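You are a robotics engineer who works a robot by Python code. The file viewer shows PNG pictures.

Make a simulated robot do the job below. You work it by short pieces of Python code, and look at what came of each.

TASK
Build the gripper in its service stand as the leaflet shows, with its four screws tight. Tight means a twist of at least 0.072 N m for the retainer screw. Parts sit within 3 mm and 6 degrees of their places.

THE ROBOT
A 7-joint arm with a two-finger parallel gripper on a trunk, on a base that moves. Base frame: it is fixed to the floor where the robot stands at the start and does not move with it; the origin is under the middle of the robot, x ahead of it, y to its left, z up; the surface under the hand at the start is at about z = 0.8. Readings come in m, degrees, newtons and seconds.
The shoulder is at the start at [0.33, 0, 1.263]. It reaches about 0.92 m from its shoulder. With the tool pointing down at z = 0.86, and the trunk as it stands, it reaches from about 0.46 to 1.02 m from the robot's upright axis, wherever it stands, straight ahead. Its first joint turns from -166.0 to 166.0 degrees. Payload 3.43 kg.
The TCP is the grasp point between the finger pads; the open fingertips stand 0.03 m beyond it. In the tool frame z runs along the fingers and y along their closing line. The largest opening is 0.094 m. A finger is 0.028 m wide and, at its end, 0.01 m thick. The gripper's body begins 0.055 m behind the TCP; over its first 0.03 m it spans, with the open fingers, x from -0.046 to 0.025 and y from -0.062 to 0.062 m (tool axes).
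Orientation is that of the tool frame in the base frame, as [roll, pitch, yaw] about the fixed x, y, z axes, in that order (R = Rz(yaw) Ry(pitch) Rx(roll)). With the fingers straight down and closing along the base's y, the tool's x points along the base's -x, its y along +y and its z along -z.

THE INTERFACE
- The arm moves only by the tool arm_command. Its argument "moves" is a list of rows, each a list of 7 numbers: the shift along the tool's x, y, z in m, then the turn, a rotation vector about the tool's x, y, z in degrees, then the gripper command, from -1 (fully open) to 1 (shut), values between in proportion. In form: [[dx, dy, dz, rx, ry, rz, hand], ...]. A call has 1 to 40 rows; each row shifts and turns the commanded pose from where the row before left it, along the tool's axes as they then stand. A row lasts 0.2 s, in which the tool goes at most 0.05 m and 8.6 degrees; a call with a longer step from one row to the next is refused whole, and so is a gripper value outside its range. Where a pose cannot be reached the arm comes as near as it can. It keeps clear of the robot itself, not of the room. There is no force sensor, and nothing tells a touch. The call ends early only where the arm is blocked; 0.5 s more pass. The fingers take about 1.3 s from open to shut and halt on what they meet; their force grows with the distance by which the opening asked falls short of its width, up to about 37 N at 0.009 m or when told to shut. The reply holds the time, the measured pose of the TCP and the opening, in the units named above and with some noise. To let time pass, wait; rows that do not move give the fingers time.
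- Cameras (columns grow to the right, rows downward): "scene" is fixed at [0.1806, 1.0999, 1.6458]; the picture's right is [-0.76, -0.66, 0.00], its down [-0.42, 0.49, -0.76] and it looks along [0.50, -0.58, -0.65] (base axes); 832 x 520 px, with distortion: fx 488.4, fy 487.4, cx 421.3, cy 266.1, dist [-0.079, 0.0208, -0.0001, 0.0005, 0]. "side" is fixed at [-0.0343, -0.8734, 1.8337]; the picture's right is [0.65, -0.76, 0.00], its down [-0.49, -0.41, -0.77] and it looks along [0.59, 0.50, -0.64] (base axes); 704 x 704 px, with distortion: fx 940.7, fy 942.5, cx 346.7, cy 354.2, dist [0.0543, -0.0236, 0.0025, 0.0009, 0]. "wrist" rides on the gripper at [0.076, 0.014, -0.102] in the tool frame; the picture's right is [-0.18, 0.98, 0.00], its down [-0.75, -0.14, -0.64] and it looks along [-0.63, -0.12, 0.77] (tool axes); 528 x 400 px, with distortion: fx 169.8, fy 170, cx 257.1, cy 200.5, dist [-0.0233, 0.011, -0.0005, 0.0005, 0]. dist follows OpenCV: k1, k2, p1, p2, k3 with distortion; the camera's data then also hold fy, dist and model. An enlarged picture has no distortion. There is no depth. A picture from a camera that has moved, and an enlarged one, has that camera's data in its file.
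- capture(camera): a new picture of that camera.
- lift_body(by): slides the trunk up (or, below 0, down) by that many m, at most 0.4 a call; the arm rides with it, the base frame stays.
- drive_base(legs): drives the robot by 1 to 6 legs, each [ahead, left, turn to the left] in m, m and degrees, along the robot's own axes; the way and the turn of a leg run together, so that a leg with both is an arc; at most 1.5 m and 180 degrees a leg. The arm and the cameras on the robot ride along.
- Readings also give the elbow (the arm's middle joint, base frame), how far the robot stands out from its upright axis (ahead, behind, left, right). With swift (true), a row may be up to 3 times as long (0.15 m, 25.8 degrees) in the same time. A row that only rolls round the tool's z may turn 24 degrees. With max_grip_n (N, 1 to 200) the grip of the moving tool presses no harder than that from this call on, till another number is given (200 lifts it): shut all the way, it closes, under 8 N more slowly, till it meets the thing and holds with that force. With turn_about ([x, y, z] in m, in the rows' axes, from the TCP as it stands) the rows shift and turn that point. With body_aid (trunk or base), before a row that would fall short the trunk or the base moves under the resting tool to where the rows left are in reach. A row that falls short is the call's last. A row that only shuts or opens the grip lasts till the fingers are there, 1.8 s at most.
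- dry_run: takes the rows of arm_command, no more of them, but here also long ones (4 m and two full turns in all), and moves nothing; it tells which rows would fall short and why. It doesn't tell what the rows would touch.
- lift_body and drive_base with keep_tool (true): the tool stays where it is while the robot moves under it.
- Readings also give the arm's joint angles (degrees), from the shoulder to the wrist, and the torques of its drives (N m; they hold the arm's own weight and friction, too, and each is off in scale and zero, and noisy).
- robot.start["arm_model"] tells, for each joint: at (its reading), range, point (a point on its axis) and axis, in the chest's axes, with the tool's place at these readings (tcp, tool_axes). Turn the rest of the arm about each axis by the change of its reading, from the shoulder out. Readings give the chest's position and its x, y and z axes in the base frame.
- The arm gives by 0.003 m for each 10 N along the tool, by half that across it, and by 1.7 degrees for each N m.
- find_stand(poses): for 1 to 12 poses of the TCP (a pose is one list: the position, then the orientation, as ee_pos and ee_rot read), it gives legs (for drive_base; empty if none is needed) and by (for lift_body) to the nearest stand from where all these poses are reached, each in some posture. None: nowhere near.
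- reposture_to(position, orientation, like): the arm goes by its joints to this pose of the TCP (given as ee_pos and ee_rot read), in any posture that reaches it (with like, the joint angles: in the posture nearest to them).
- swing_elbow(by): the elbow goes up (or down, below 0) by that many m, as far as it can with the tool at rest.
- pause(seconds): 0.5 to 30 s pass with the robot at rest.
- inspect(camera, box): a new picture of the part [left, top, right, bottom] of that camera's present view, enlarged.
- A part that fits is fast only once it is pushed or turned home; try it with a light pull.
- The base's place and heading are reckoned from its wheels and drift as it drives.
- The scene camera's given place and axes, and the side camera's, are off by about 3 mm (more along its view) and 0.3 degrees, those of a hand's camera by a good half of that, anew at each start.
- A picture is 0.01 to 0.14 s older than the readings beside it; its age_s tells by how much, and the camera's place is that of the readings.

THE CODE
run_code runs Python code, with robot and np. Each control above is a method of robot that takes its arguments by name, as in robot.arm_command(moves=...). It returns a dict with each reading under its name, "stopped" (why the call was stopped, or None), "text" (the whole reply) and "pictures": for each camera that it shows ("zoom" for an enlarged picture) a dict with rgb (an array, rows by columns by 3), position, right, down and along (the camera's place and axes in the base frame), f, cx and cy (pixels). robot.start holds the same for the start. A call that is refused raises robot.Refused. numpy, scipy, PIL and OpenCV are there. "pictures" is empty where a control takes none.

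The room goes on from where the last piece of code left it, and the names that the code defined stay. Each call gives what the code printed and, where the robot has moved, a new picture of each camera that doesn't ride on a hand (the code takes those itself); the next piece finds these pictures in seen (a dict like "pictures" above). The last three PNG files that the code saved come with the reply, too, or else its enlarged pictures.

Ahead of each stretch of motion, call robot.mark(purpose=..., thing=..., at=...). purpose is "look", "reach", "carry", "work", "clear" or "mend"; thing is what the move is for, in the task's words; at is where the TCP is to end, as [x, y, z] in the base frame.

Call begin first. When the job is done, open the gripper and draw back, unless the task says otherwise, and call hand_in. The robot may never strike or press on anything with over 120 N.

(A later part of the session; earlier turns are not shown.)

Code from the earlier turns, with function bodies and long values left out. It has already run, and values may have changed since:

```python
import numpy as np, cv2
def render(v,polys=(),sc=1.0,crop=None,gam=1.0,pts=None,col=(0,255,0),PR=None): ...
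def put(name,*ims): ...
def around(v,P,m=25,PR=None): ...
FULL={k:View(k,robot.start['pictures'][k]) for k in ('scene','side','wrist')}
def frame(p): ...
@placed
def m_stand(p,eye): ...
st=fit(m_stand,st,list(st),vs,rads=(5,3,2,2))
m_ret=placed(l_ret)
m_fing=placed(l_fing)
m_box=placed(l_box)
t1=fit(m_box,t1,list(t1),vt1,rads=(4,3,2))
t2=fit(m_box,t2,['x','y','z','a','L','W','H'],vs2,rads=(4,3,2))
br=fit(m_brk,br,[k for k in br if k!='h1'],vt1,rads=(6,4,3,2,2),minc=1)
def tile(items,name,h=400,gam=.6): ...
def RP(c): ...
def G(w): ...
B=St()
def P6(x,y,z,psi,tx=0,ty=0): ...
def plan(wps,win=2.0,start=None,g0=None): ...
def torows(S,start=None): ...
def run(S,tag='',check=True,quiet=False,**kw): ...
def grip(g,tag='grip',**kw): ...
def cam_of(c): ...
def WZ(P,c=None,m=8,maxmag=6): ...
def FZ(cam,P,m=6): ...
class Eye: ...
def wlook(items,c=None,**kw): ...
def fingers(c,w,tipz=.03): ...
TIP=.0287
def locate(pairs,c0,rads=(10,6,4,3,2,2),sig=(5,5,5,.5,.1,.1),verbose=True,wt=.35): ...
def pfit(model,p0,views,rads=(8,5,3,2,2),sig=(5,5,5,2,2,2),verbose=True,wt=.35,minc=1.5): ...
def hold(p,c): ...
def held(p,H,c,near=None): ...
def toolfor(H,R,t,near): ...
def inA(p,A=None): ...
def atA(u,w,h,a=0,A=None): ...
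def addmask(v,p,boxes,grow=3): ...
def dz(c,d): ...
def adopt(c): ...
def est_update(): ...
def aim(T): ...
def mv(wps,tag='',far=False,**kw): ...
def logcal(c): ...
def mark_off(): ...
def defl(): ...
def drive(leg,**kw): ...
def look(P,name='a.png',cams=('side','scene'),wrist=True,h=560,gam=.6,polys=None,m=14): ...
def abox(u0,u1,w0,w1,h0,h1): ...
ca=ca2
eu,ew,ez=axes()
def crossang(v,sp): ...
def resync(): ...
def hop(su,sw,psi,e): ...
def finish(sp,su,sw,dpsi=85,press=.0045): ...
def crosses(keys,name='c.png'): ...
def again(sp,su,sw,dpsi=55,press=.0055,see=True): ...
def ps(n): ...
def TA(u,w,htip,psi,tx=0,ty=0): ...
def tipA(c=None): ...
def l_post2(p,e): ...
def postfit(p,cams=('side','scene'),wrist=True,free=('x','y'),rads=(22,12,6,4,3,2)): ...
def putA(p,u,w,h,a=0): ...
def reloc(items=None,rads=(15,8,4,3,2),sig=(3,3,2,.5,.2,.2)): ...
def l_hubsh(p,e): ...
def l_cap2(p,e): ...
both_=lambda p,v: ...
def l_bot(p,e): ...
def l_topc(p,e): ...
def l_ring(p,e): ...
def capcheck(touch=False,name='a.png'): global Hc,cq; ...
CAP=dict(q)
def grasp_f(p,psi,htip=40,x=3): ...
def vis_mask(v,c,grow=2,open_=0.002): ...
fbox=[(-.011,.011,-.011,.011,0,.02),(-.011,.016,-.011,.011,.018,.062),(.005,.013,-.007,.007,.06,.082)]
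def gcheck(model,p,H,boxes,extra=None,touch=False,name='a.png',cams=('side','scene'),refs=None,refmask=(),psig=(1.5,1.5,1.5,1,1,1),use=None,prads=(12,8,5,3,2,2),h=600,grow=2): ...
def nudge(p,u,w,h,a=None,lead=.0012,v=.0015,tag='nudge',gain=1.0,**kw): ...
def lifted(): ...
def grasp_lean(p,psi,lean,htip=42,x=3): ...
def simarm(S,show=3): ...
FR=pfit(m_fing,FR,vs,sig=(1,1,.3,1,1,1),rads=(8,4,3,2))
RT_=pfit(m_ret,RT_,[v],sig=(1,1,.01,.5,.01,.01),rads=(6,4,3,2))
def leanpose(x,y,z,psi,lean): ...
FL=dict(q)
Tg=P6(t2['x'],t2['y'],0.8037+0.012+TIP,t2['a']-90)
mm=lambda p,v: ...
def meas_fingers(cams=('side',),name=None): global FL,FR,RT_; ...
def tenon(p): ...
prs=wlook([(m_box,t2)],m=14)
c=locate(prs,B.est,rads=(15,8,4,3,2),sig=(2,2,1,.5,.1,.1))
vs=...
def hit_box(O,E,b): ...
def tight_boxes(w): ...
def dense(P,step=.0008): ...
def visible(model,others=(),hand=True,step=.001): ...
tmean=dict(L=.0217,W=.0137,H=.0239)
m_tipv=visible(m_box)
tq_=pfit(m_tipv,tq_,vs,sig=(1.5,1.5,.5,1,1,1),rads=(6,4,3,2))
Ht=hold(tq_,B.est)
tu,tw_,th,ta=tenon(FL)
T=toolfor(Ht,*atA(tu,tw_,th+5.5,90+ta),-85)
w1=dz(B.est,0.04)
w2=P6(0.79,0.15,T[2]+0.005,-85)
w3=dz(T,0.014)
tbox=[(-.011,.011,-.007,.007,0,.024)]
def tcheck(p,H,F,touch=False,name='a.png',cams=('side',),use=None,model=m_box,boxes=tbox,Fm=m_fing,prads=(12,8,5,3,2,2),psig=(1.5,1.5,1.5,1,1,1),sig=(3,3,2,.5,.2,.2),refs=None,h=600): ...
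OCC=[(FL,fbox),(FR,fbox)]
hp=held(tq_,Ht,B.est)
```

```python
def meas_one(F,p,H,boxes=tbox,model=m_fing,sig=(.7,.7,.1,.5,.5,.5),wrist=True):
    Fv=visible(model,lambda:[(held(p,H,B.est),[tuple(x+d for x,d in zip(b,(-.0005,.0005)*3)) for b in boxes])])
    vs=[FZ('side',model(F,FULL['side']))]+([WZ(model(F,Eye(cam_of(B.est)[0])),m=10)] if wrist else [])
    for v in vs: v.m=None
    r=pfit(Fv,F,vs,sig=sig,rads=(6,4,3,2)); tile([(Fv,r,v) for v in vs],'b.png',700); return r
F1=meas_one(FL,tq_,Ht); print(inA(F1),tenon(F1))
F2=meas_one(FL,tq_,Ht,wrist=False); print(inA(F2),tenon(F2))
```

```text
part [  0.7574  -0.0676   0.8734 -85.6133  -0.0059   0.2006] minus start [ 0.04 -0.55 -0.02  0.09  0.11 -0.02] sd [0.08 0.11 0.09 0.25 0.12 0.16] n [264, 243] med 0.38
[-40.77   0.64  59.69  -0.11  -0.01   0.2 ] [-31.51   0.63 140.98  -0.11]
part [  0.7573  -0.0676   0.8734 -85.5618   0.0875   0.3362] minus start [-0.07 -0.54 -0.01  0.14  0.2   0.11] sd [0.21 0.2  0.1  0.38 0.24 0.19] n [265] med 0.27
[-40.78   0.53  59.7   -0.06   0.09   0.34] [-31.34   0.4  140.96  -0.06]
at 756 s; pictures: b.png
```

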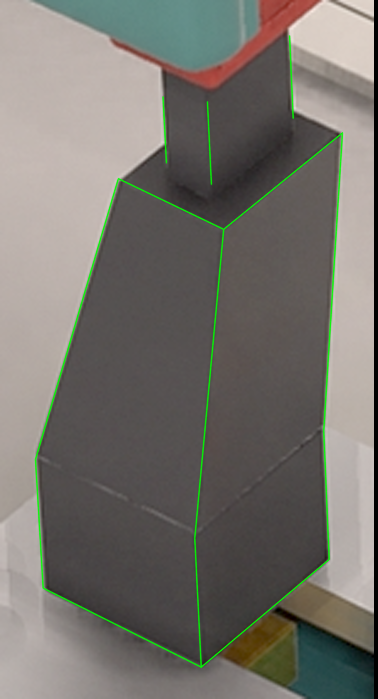

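```python
FL=F1
T=B.est-0.7*eu+0.55*ew
mv([(dz(T,-0.001),0.0007),(dz(T,-0.007),0.0017)],'tip down',win=1)
print(defl().round(1)); q=tcheck(tq_,Ht,FL,psig=(.5,.5,.5,.5,.5,.5),prads=(5,3,2,2),touch=True)
F1=meas_one(FL,tq_,Ht,wrist=False); print(inA(F1),tenon(F1))
```

```text
t=758.1 stop=None cmd=[  0.7575  -0.0773   0.9865 -85.6494  -0.4288  -0.1049] read-cmd=[ 4.1 -7.2 -2.4]mm [-0.05 -0.15 -0.24]deg w=21.0
   q=[-20.4, 76.3, 91.3, 112.7, -76.4, -93.6, -5.5] tq=[-0.49, 21.57, -7.61, 3.08, -1.15, 0.41, 0.13] elbow=[0.794, 0.2455, 1.1716] chest=[0.4459, 0.1498, 1.2633]
[ 0.8  0.2 -0.7 -0.  -0.  -0.1]
tool [  0.758   -0.0765   0.9863 -85.5653  -0.6179  -0.4082] minus start [ 0.55  0.77 -0.26  0.24  0.   -0.06] sd [0.38 0.41 0.5  0.17 0.16 0.17] n [207, 70] med 0.37
tool [  0.7579  -0.0765   0.9859 -85.6847  -0.6016  -0.5041] minus start [-0.11  0.02 -0.39 -0.12  0.02 -0.1 ] sd [0.18 0.31 0.44 0.13 0.12 0.1 ] n [204, 68, 219] med 0.42
pressed back by [ 0.45  0.79 -0.65]
part [ 0.7584 -0.0763  0.9472  4.533  -0.0982 -0.3644] minus start [-0.04 -0.18 -0.34  0.06  0.11  0.02] sd [0.11 0.12 0.16 0.41 0.33 0.36] n [109, 58] med 0.46
part [-32.04   0.98 133.46  90.04  -0.1   -0.36] by hand [-32.21   1.04 133.8   89.98  -0.2   -0.38]
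part [  0.7574  -0.0676   0.8734 -85.4914  -0.0947   0.2809] minus start [-0.03 -0.05 -0.    0.12 -0.09  0.08] sd [0.21 0.2  0.1  0.38 0.25 0.19] n [244] med 0.28
[-40.71   0.6   59.69   0.01  -0.09   0.28] [-31.35   0.74 140.96   0.01]
at 758 s; pictures: scene, side, a.png, b.png
```

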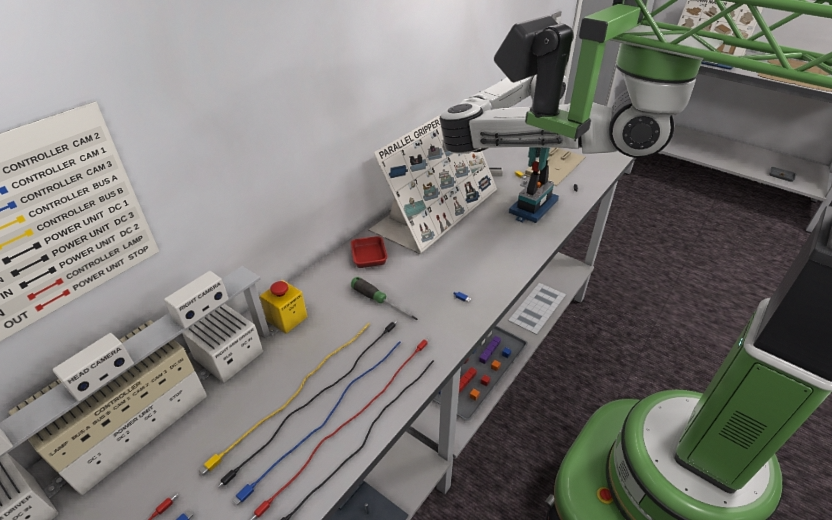

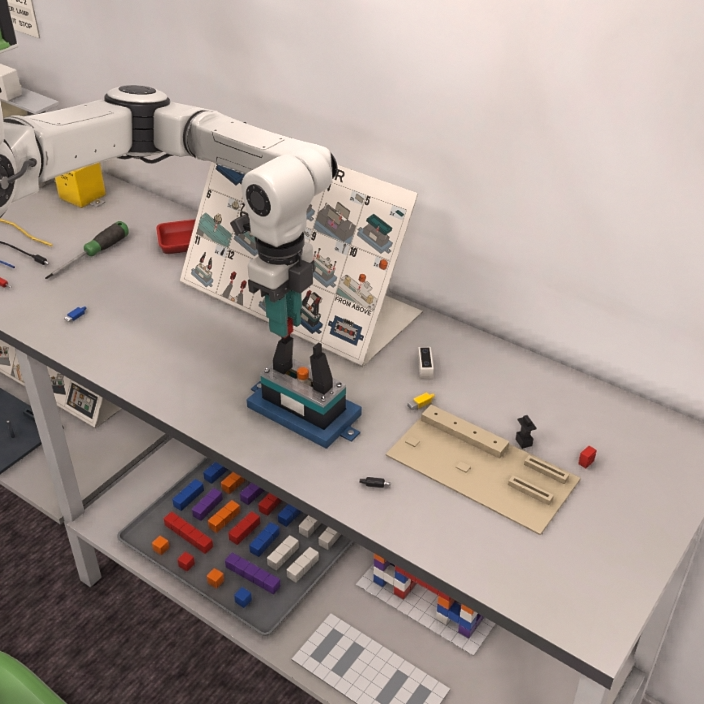

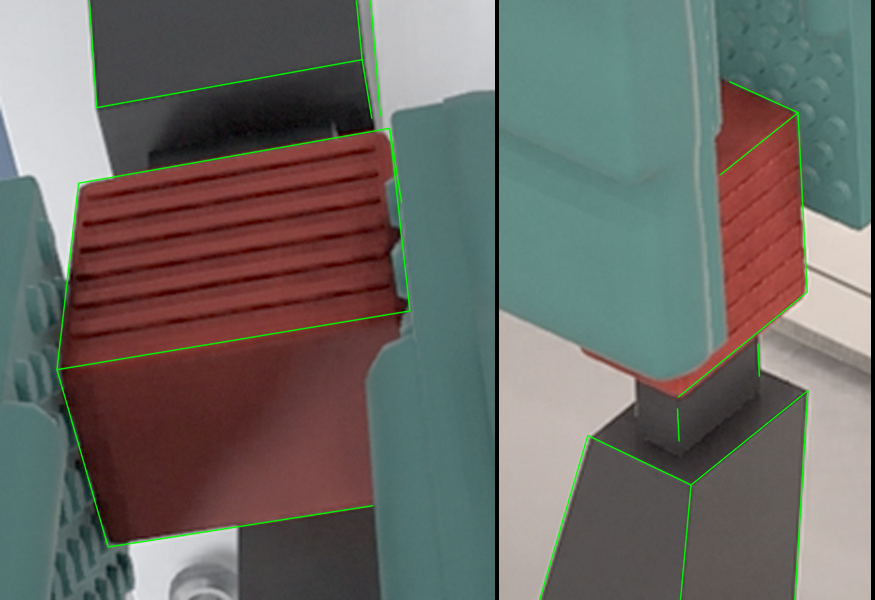

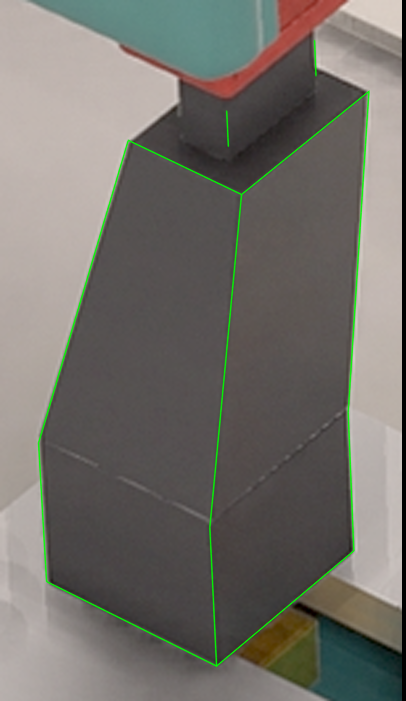

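```python
adopt(B.est); mark_off(); FL=F1
T=B.est+0.35*eu-0.3*ew
robot.mark(purpose='work',thing='press red tip home',at=[float(x) for x in dz(T,-0.012)[:3]])
mv([(dz(T,-0.006),0.0025),(dz(T,-0.018),0.002)],'tip home',win=1)
print(defl().round(1)); q=tcheck(tq_,Ht,FL,psig=(.5,.5,1,.5,.5,.5),prads=(8,5,3,2,2),touch=True)
F1=meas_one(FL,tq_,Ht,wrist=False); print(inA(F1),tenon(F1))
```

```text
t=760.2 stop=None cmd=[  0.7577  -0.0769   0.9679 -85.6494  -0.4288  -0.1049] read-cmd=[ 2.4 -7.1  5.2]mm [ 0.05 -0.15 -0.24]deg w=21.0
   q=[-20.4, 76.0, 92.9, 112.2, -75.7, -92.1, -5.4] tq=[0.14, 18.04, -2.08, 1.99, -0.13, 0.43, 0.0] elbow=[0.7951, 0.2457, 1.1698] chest=[0.4456, 0.15, 1.263]
[-1.   0.9  6.4  0.1  0.   0.1]
tool [  0.757   -0.0772   0.9747 -85.4634  -0.5985  -0.5082] minus start [-0.67 -0.31  0.47  0.22  0.   -0.  ] sd [0.34 0.37 0.48 0.17 0.16 0.17] n [202, 70] med 0.33
tool [  0.7575  -0.0772   0.9742 -85.6807  -0.5898  -0.3524] minus start [ 0.49 -0.04 -0.58 -0.22  0.01  0.16] sd [0.16 0.34 0.46 0.14 0.15 0.11] n [198, 70, 183] med 0.40
pressed back by [-0.18 -0.35  6.29]
part [ 0.7579 -0.0769  0.9356  4.4818 -0.1312 -0.2085] minus start [-0.07 -0.08 -0.16  0.    0.05  0.02] sd [0.12 0.12 0.18 0.41 0.34 0.36] n [110, 49] med 0.50
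part [-31.46   0.35 121.93  89.98  -0.13  -0.21] by hand [-31.54   0.43 122.1   89.98  -0.18  -0.23]
part [  0.7573  -0.0676   0.8734 -85.4052  -0.0186   0.2458] minus start [-0.09  0.02 -0.    0.09  0.08 -0.04] sd [0.21 0.2  0.1  0.39 0.41 0.31] n [204] med 0.29
[-40.74   0.51  59.69   0.1   -0.02   0.25] [-31.42   0.55 140.96   0.1 ]
at 760 s; pictures: scene, side, a.png, b.png
```

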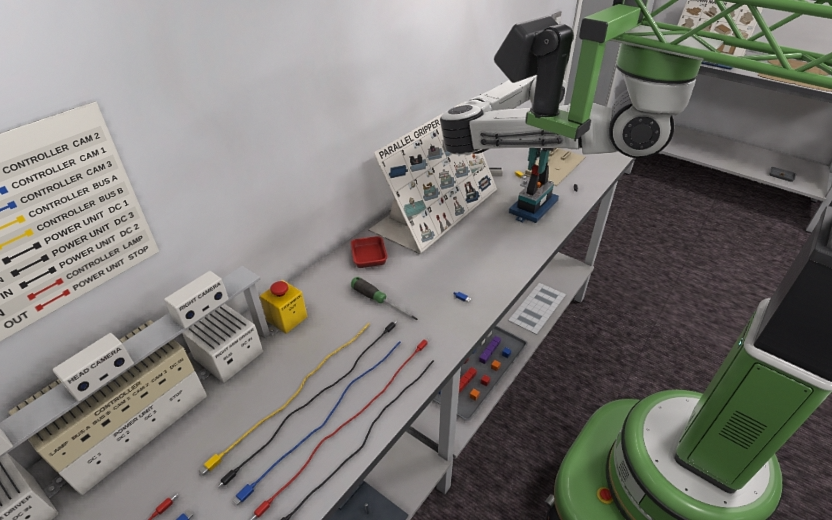

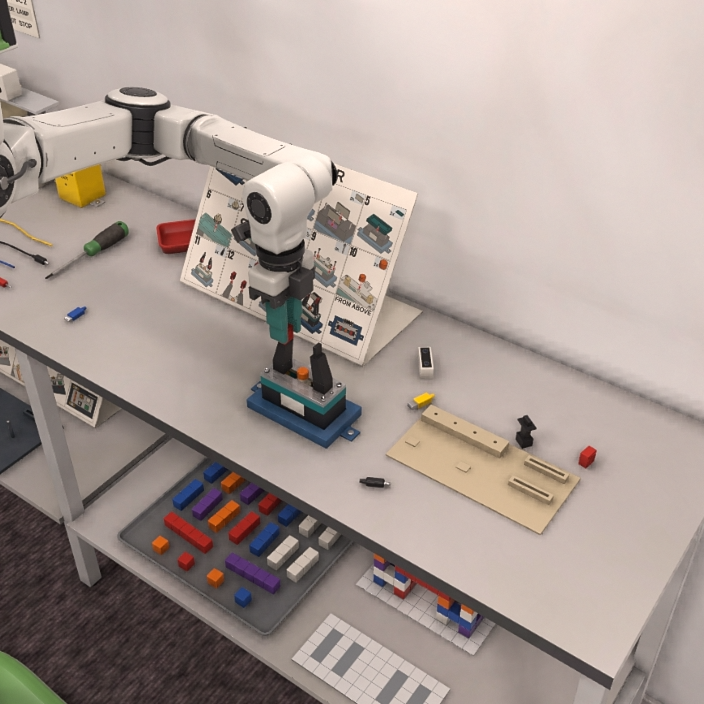

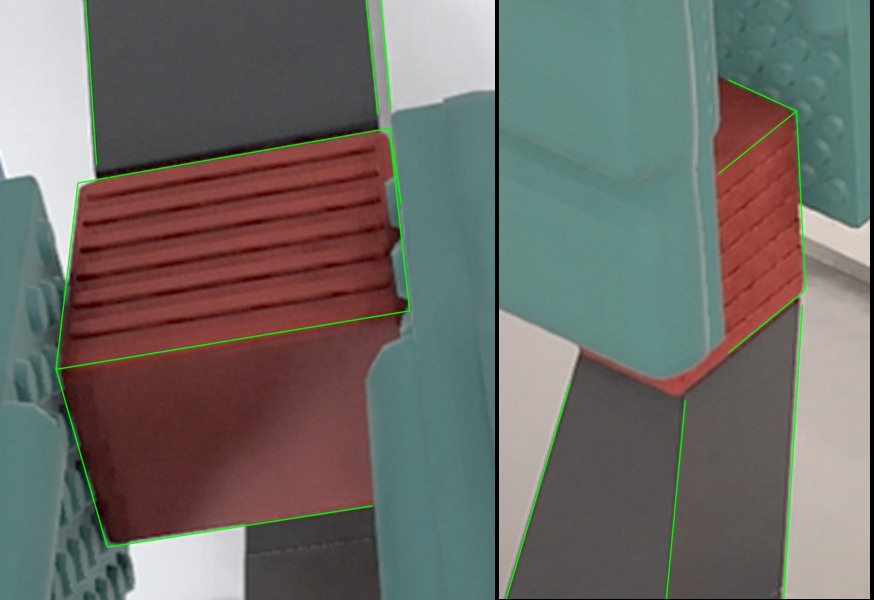

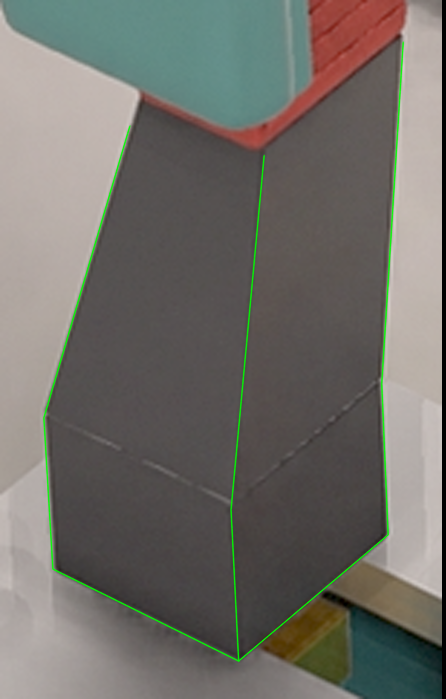

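```python
FL=F1; z0=B.est[2]
T=B.cmd+B.err; T[2]=z0+0.002
mv([(T,0.003)],'light pull',win=1)
print(defl().round(1)); q=tcheck(tq_,Ht,FL,psig=(.5,.5,1,.5,.5,.5),prads=(8,5,3,2,2),touch=True)
F1=meas_one(FL,tq_,Ht,wrist=False,sig=(.5,.5,1.5,.5,.5,.5)); print(inA(F1),tenon(F1))
# poses still to come, for choosing the next stand
Tt1=P6(t1['x'],t1['y'],0.8037+0.012+TIP,t1['a']-90)
for nm,p in (('t1',Tt1[:3]),('br',[br['x'],br['y'],0.84]),('cam',[ca['x'],ca['y'],0.84]),('tab',[0.801,-0.105,0.93])):
    for by in (-0.15,-0.2,-0.25):
        print(nm,by,round(float(np.linalg.norm(np.array(p)+[0,0,.205]-[0.446,by,1.263])),3),end=' | ')
    print()
```

```text
t=761.3 stop=None cmd=[  0.7577  -0.0769   0.9762 -85.6494  -0.4288  -0.1049] read-cmd=[ 3.5 -7.9 -0.9]mm [ 0.05 -0.04 -0.33]deg w=21.0
   q=[-20.4, 76.2, 92.5, 112.4, -75.9, -92.4, -5.5] tq=[-0.24, 22.07, -7.46, 3.07, -1.35, 0.23, 0.11] elbow=[0.794, 0.2468, 1.1735] chest=[0.4464, 0.1513, 1.2633]
[ 0.1  0.4  0.6  0.1  0.  -0. ]
tool [  0.7574  -0.0771   0.9771 -85.4955  -0.5973  -0.5274] minus start [-0.24 -0.22  0.37  0.19  0.   -0.02] sd [0.34 0.37 0.47 0.17 0.15 0.17] n [210, 70] med 0.31
tool [  0.7574  -0.0772   0.9768 -85.5287  -0.5379  -0.5394] minus start [ 0.03 -0.13 -0.28 -0.03  0.06 -0.01] sd [0.16 0.27 0.41 0.13 0.11 0.1 ] n [208, 69, 208] med 0.36
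pressed back by [-0.22 -0.35  0.64]
part [ 0.758  -0.0769  0.9383  4.6469 -0.0687 -0.4032] minus start [-0.06 -0.09 -0.18  0.02  0.08  0.02] sd [0.12 0.13 0.18 0.41 0.34 0.36] n [110, 50] med 0.48
part [-31.49   0.45 124.56  90.15  -0.07  -0.4 ] by hand [-31.57   0.52 124.74  90.13  -0.14  -0.42]
part [  0.7573  -0.0676   0.8734 -85.3226  -0.0424   0.2884] minus start [ 0.05 -0.01  0.05  0.08 -0.02  0.04] sd [0.35 0.35 0.46 0.38 0.33 0.21] n [227] med 0.28
[-40.73   0.55  59.74   0.18  -0.04   0.29] [-31.35   0.64 141.01   0.18]
t1 -0.15 0.654 | t1 -0.2 0.628 | t1 -0.25 0.606 | 
br -0.15 0.59 | br -0.2 0.57 | br -0.25 0.553 | 
cam -0.15 0.57 | cam -0.2 0.568 | cam -0.25 0.571 | 
tab -0.15 0.38 | tab -0.2 0.389 | tab -0.25 0.404 |
at 761 s; pictures: scene, side, a.png, b.png
```

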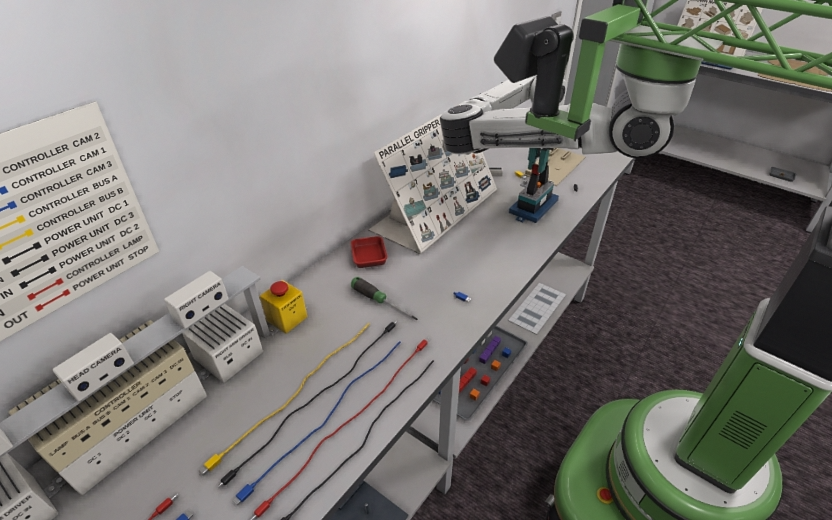

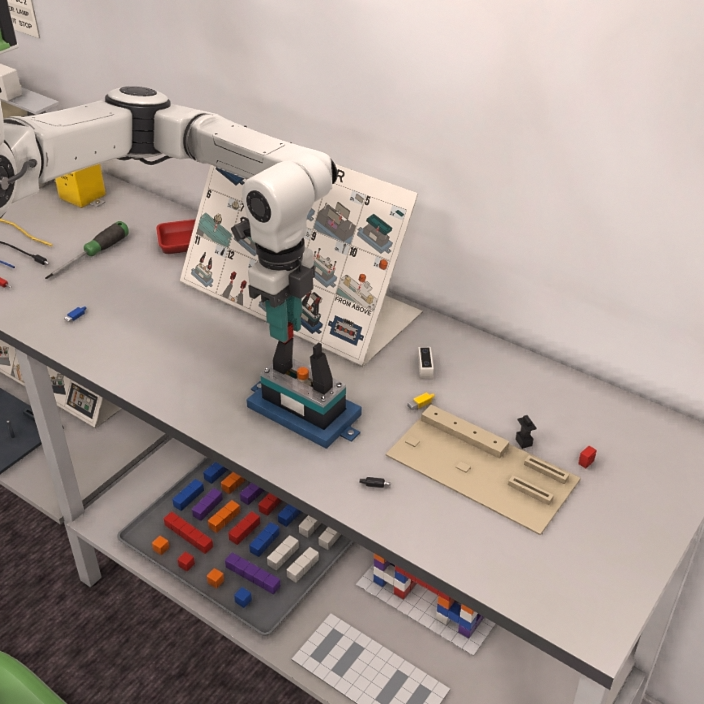

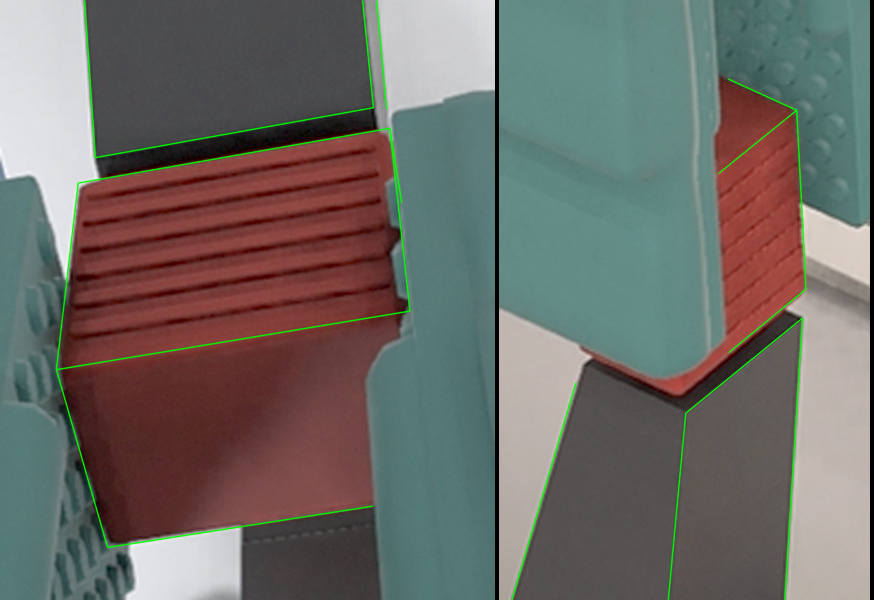

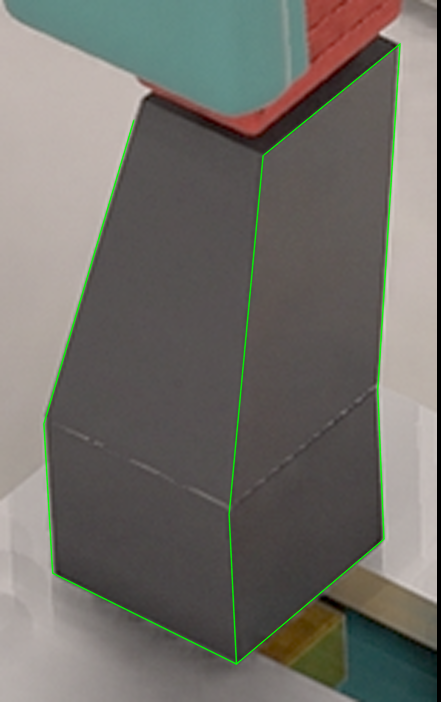

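```python
FL=F1
T=B.cmd+B.err; T[2]=z0-0.0108
mv([(T,0.0022)],'tip home harder',win=1)
print(defl().round(1)); q=tcheck(tq_,Ht,FL,psig=(.5,.5,1,.5,.5,.5),prads=(8,5,3,2,2),touch=True)
F1=meas_one(FL,tq_,Ht,wrist=False,sig=(.5,.5,1.5,.5,.5,.5)); print(inA(F1),tenon(F1))
look(abox(-45,-15,-14,14,110,135),'c.png',h=600)
```

```text
t=762.9 stop=None cmd=[  0.7577  -0.0769   0.9634 -85.6494  -0.4288  -0.1049] read-cmd=[ 3.8 -7.2  9.5]mm [-0.05 -0.15 -0.24]deg w=21.0
   q=[-20.4, 75.8, 92.7, 112.0, -75.6, -92.2, -5.1] tq=[0.21, 14.21, 2.92, 0.28, 1.35, 0.73, 0.1] elbow=[0.7933, 0.2461, 1.1721] chest=[0.4449, 0.1494, 1.263]
[-0.1  0.6 10.7 -0.  -0.1  0.1]
tool [  0.7572  -0.0774   0.9746 -85.5067  -0.6169  -0.5064] minus start [-0.43 -0.53  0.49  0.18 -0.02 -0.  ] sd [0.34 0.37 0.47 0.17 0.16 0.17] n [204, 71] med 0.35
tool [  0.7575  -0.0774   0.9742 -85.6425  -0.6289  -0.4324] minus start [ 0.26  0.06 -0.41 -0.14 -0.01  0.07] sd [0.16 0.34 0.45 0.13 0.15 0.11] n [199, 70, 187] med 0.40
pressed back by [-0.17 -0.47 10.82]
part [ 0.758  -0.0771  0.9356  4.5538 -0.1555 -0.2811] minus start [-0.03 -0.11 -0.2   0.04  0.07  0.03] sd [0.11 0.12 0.18 0.41 0.33 0.36] n [109, 49] med 0.47
part [-31.28   0.44 121.92  90.06  -0.16  -0.28] by hand [-31.39   0.48 122.12  90.02  -0.23  -0.31]
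part [  0.7574  -0.0677   0.8733 -85.2863  -0.0534   0.3258] minus start [ 0.03 -0.03 -0.16  0.04 -0.01  0.04] sd [0.35 0.35 0.46 0.39 0.41 0.31] n [201] med 0.27
[-40.7    0.58  59.58   0.22  -0.05   0.33] [-31.27   0.69 140.84   0.22]
at 763 s; pictures: scene, side, a.png, b.png, c.png
```

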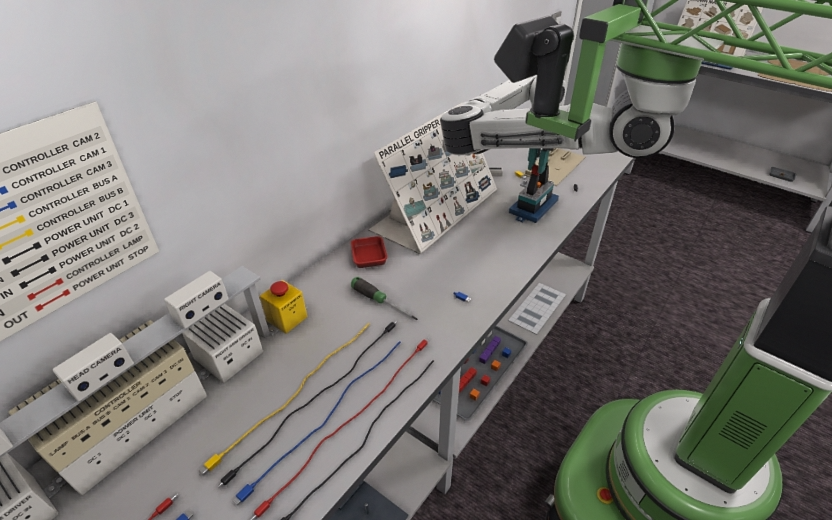

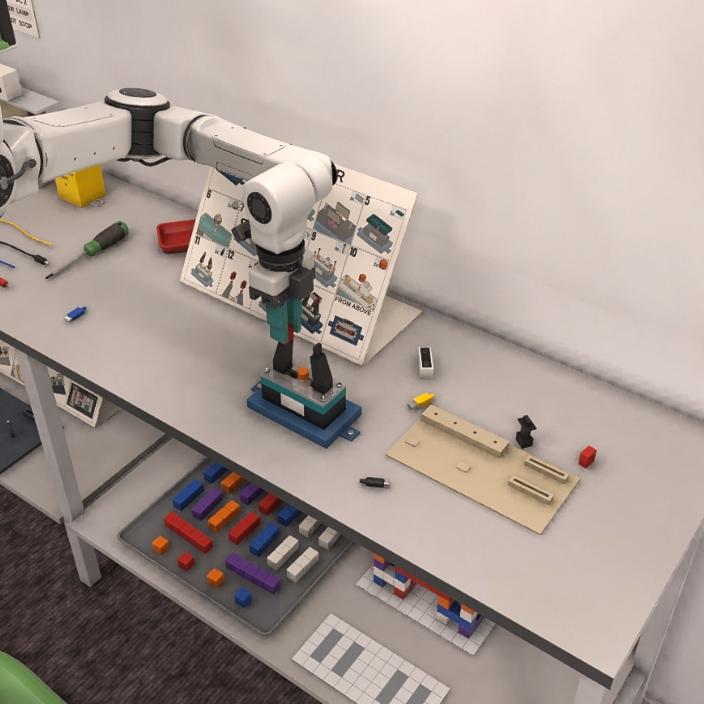

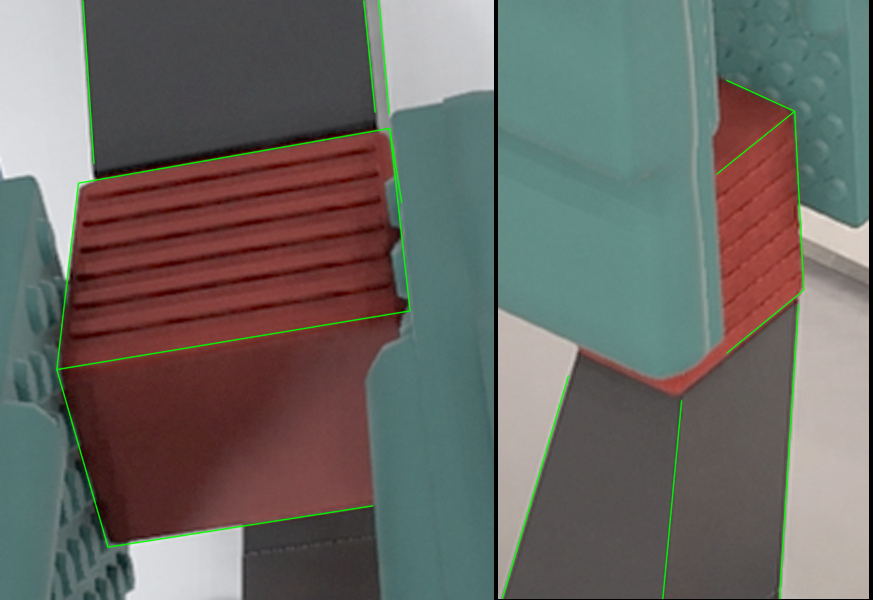

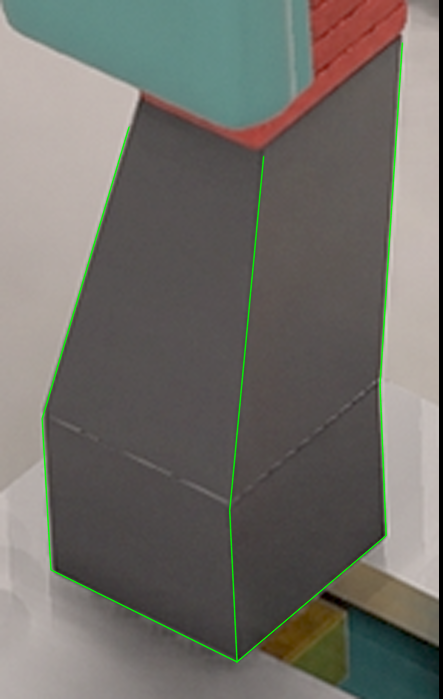

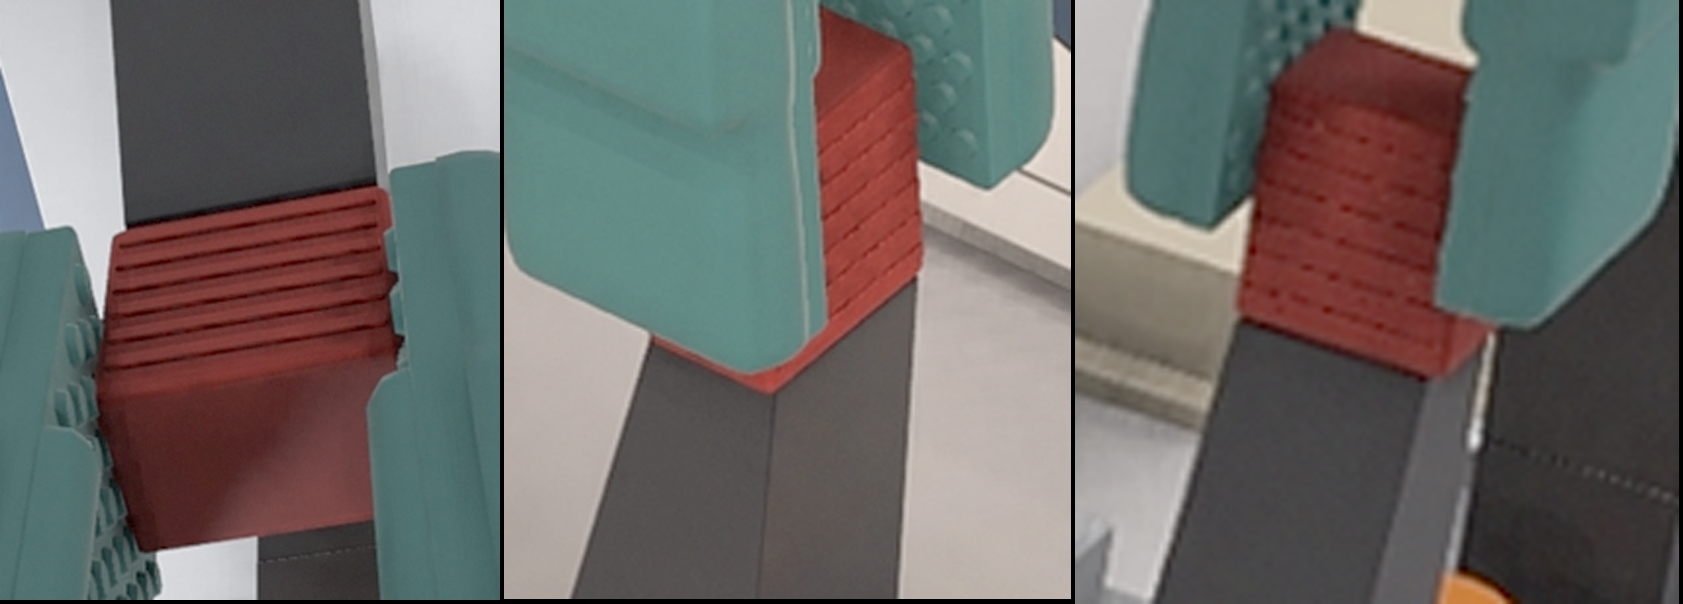

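```python
z0=B.est[2]
T=B.cmd+B.err; T[2]=z0+0.0015
mv([(T,0.0035)],'light pull',win=1)
print(defl().round(1)); q=tcheck(tq_,Ht,FL,psig=(.5,.5,1,.5,.5,.5),prads=(8,5,3,2,2),touch=True)
F1=meas_one(FL,tq_,Ht,wrist=False,sig=(.5,.5,1.5,.5,.5,.5)); print(inA(F1),tenon(F1))
```

```text
t=764.2 stop=None cmd=[  0.7577  -0.0769   0.9757 -85.6494  -0.4288  -0.1049] read-cmd=[ 3.4 -7.5 -0.1]mm [-0.05 -0.24 -0.35]deg w=21.0
   q=[-20.5, 76.0, 92.4, 112.6, -75.7, -92.6, -5.5] tq=[-0.24, 21.92, -7.3, 3.25, -1.24, 0.3, 0.07] elbow=[0.7943, 0.2477, 1.1709] chest=[0.4457, 0.1507, 1.2644]
[-0.5  1.2  0.8 -0.  -0.1 -0.1]
tool [  0.7572  -0.0767   0.9769 -85.496   -0.6041  -0.5322] minus start [-0.45  0.15  0.36  0.19 -0.   -0.03] sd [0.35 0.38 0.5  0.17 0.16 0.17] n [202, 69] med 0.35
tool [  0.7574  -0.0767   0.976  -85.5411  -0.6417  -0.4856] minus start [ 0.2   0.07 -0.91 -0.05 -0.04  0.05] sd [0.15 0.33 0.46 0.14 0.15 0.1 ] n [202, 70, 202] med 0.37
pressed back by [-0.24  0.22  0.27]
part [ 0.7579 -0.0762  0.9377  4.6795 -0.2415 -0.3401] minus start [-0.03  0.04  0.09  0.06  0.    0.02] sd [0.12 0.12 0.18 0.41 0.34 0.37] n [109, 49] med 0.50
part [-32.12   0.46 123.97  90.18  -0.24  -0.34] by hand [-32.07   0.49 123.88  90.12  -0.24  -0.36]
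part [  0.7574  -0.0676   0.8734 -85.2701   0.0092   0.2308] minus start [ 0.03 -0.02 -0.07  0.05  0.05 -0.06] sd [0.35 0.35 0.46 0.38 0.34 0.21] n [225] med 0.25
[-40.71   0.59  59.67   0.23   0.01   0.23] [-31.41   0.61 140.95   0.23]
at 764 s; pictures: scene, side, a.png, b.png
```

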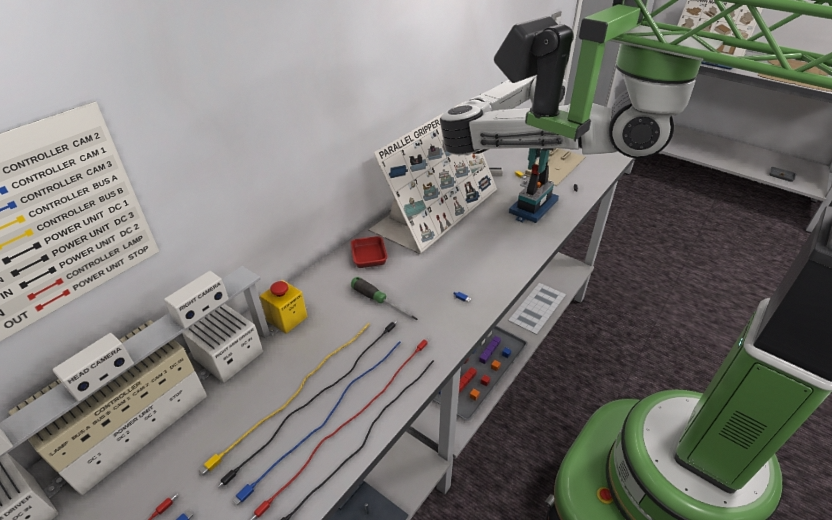

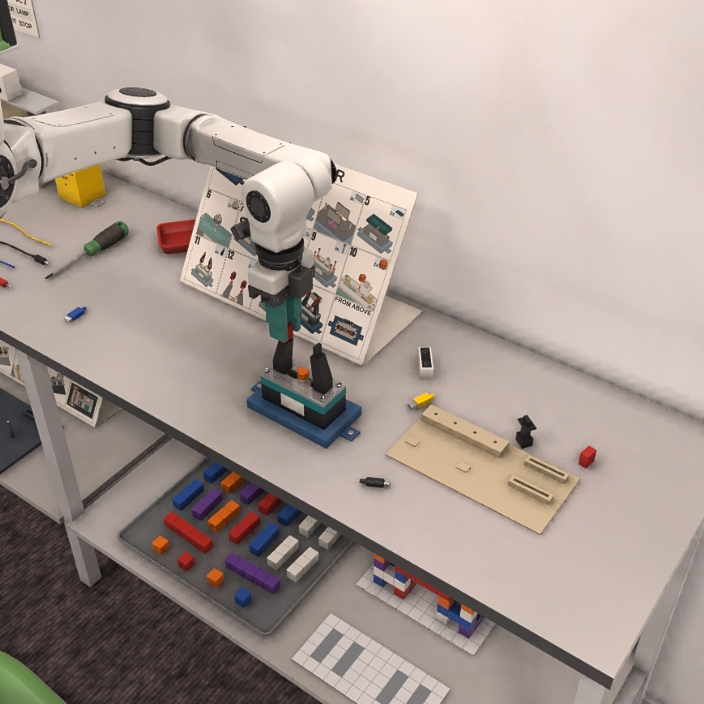

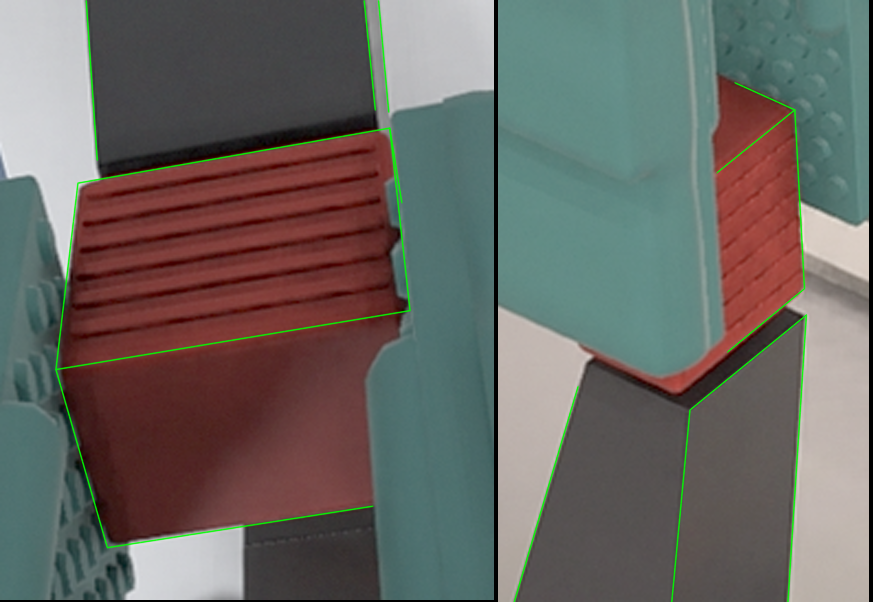

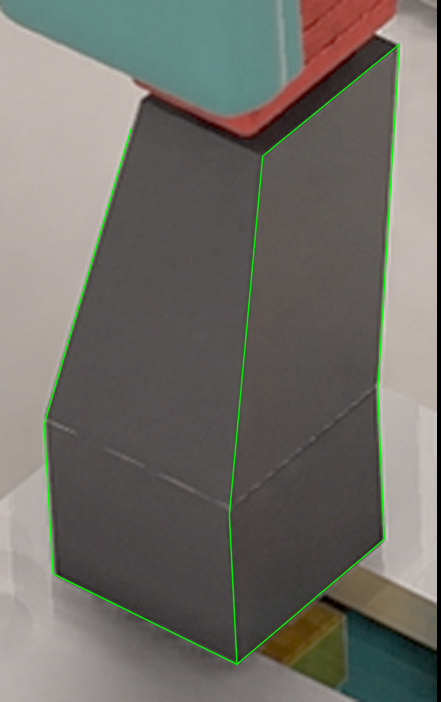

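```python
FL=F1
T=B.cmd+B.err+0.3*eu; T[2]=z0-0.0015
TL=dict(q); TL['z']-=0.0021
robot.mark(purpose='clear',thing='red tip',at=[float(x) for x in dz(T,0.036)[:3]])
S=np.array([np.r_[aim(T),1.0],np.r_[aim(T),1.0],np.r_[aim(T),G(0.038)]]); run(S,'let go t2',quiet=True); est_update(); print(B.r['width'])
mv([(dz(B.est,0.036),0.02)],'up',win=1.5,quiet=True)
Tg=P6(t1['x'],t1['y'],0.8037+0.012+TIP,t1['a']-90)
robot.mark(purpose='reach',thing='second red tip',at=[float(x) for x in Tg[:3]])
drive([-0.005,-0.32,0.0])
w2=dz(Tg,0.07); w2[0]-=0.02
B.err=np.zeros(6)
S=plan([(w2,0.046),(dz(Tg,0.021),0.018)],2); simarm(S); print(robot.dry_run(moves=torows(S))['text'])
```

```text
0.0384
base [0.1174, -0.165, 0.8] [0.774, 0.45, 0.302, 0.316]
t=769.2 stop=None cmd=[  0.7547  -0.3897   1.0087 -85.8494  -0.4288  -0.1049] read-cmd=[ 1.9 -7.4 -1.1]mm [ 0.15 -0.15 -0.24]deg w=38.4
   q=[-20.0, 78.0, 88.9, 113.7, -79.0, -95.3, -6.5] tq=[-0.41, 21.37, -7.3, 2.78, -1.25, 0.38, 0.04] elbow=[0.7976, -0.0669, 1.1875] chest=[0.442, -0.1629, 1.2629]
0 [  0.764  -0.396   1.004 -86.265] elbow [ 0.793 -0.066  1.186] wrist [ 0.763 -0.394  1.209] q [-20.  78.  89. 112. -79. -95.  -4.]
3 [  0.86   -0.458   0.953 -90.723] elbow [ 0.803 -0.133  1.174] wrist [ 0.86  -0.458  1.158] q [-10.  76.  90.  86. -76. -89.  16.]
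6 [  0.938  -0.505   0.899 -94.053] elbow [ 0.796 -0.212  1.159] wrist [ 0.938 -0.506  1.104] q [  3.  74.  89.  56. -76. -82.  35.]
9 [  0.952  -0.506   0.865 -94.055] elbow [ 0.789 -0.228  1.145] wrist [ 0.952 -0.506  1.07 ] q [  5.  71.  89.  49. -75. -79.  39.]
every row is in reach
at 769 s; pictures: scene, side
```

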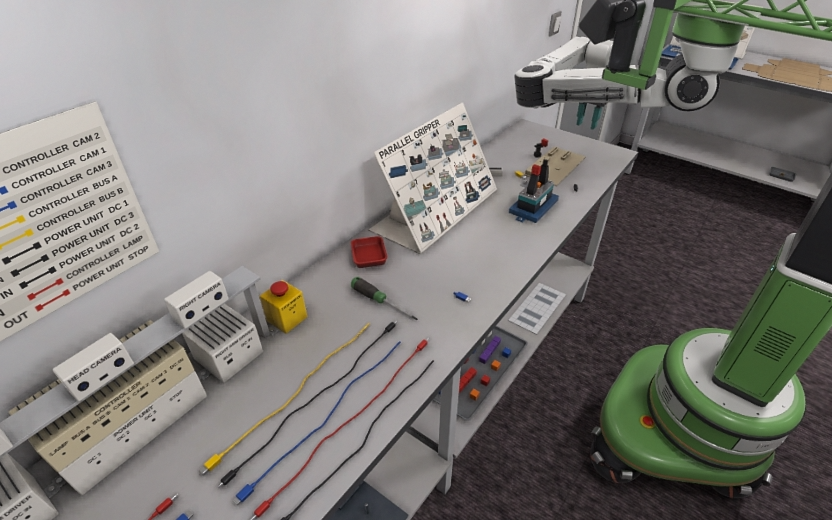

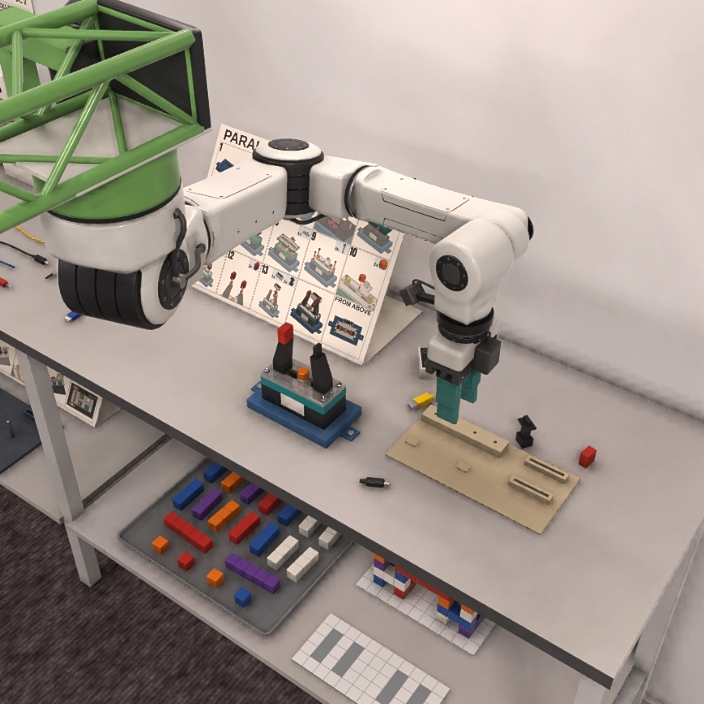

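```python
run(S,'to t1'); est_update()
prs=wlook([(m_box,t1)],m=20)
c=locate(prs,B.est,rads=(30,20,12,8,4,3,2),sig=(5,5,1.2,.7,.2,.2)); logcal(c); adopt(c); mark_off()
vs=[FZ(k,m_box(t1,FULL[k])+fingers(c,B.r['width'],TIP)) for k in ('side','scene')]
mm=lambda p,v:m_box(p,v)+(fingers(B.est,B.r['width'],TIP) if v.cam!='wrist' else [])
tile([(m_box,t1,prs[0][0])]+[(mm,t1,v) for v in vs],'a.png',500)
print((Tg-B.est).round(4))
capb=[(-.009,.009,-.009,.009,0,.013)]; CAP=putA(CAP,-0.6,0.4,62.4,85.5)
def parts_on(skip=None):
    return [(p,b) for p,b in PARTS() if p is not skip]
PARTS=lambda:[(FL,fbox),(FR,fbox),(TL,tbox),(CAP,capb)]
def meas_part(p,model,cams=('side','scene'),sig=(1,1,.3,.7,.7,.7),rads=(8,4,3,2),hand=True):
    m=visible(model,parts_on(p),hand=hand); vs=[FZ(k,model(p,FULL[k])) for k in cams]
    for v in vs: v.m=None
    q=pfit(m,p,vs,sig=sig,rads=rads,verbose=False); return q,[(m,q,v) for v in vs]
a,i1=meas_part(FR,m_fing); b,i2=meas_part(TL,m_box,sig=(1,1,1,1,1,1)); c_,i3=meas_part(FL,m_fing); FR,TL,FL=a,b,c_
print('FR',inA(FR),tenon(FR),'\nFL',inA(FL),'TL',inA(TL)); tile(i1+i2+i3,'b.png',450)
```

```text
t=771.6 stop=None cmd=[  0.9519  -0.5055   0.8654 -94.0553   0.       0.    ] read-cmd=[ 2.9 -6.1 -0.9]mm [ 0.26 -0.22 -0.29]deg w=38.4
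   q=[6.6, 70.2, 86.2, 47.1, -72.7, -79.0, 39.9] tq=[-0.86, 32.19, -4.73, 3.88, -1.1, 0.45, 0.06] elbow=[0.7887, -0.2365, 1.1423] chest=[0.4428, -0.1623, 1.265]
tool [  0.9569  -0.5027   0.8659 -93.8127   0.0021  -0.0173] minus start [ 5.05  2.81  0.51  0.24  0.   -0.02] sd [0.21 0.45 0.75 0.54 0.19 0.19] n [90] med 0.56
[-0.005  -0.0028 -0.0215 -0.2426 -0.0021  0.0173]
FR [ 38.69  -0.02  59.73 179.95  -0.3   -0.05] [ 29.79  -0.44 141.05 179.95] 
FL [-40.54   0.48  59.86   0.28  -0.23   0.01] TL [-31.39   0.56 121.98  90.78   0.22  -0.18]
at 772 s; pictures: scene, side, a.png, b.png
```

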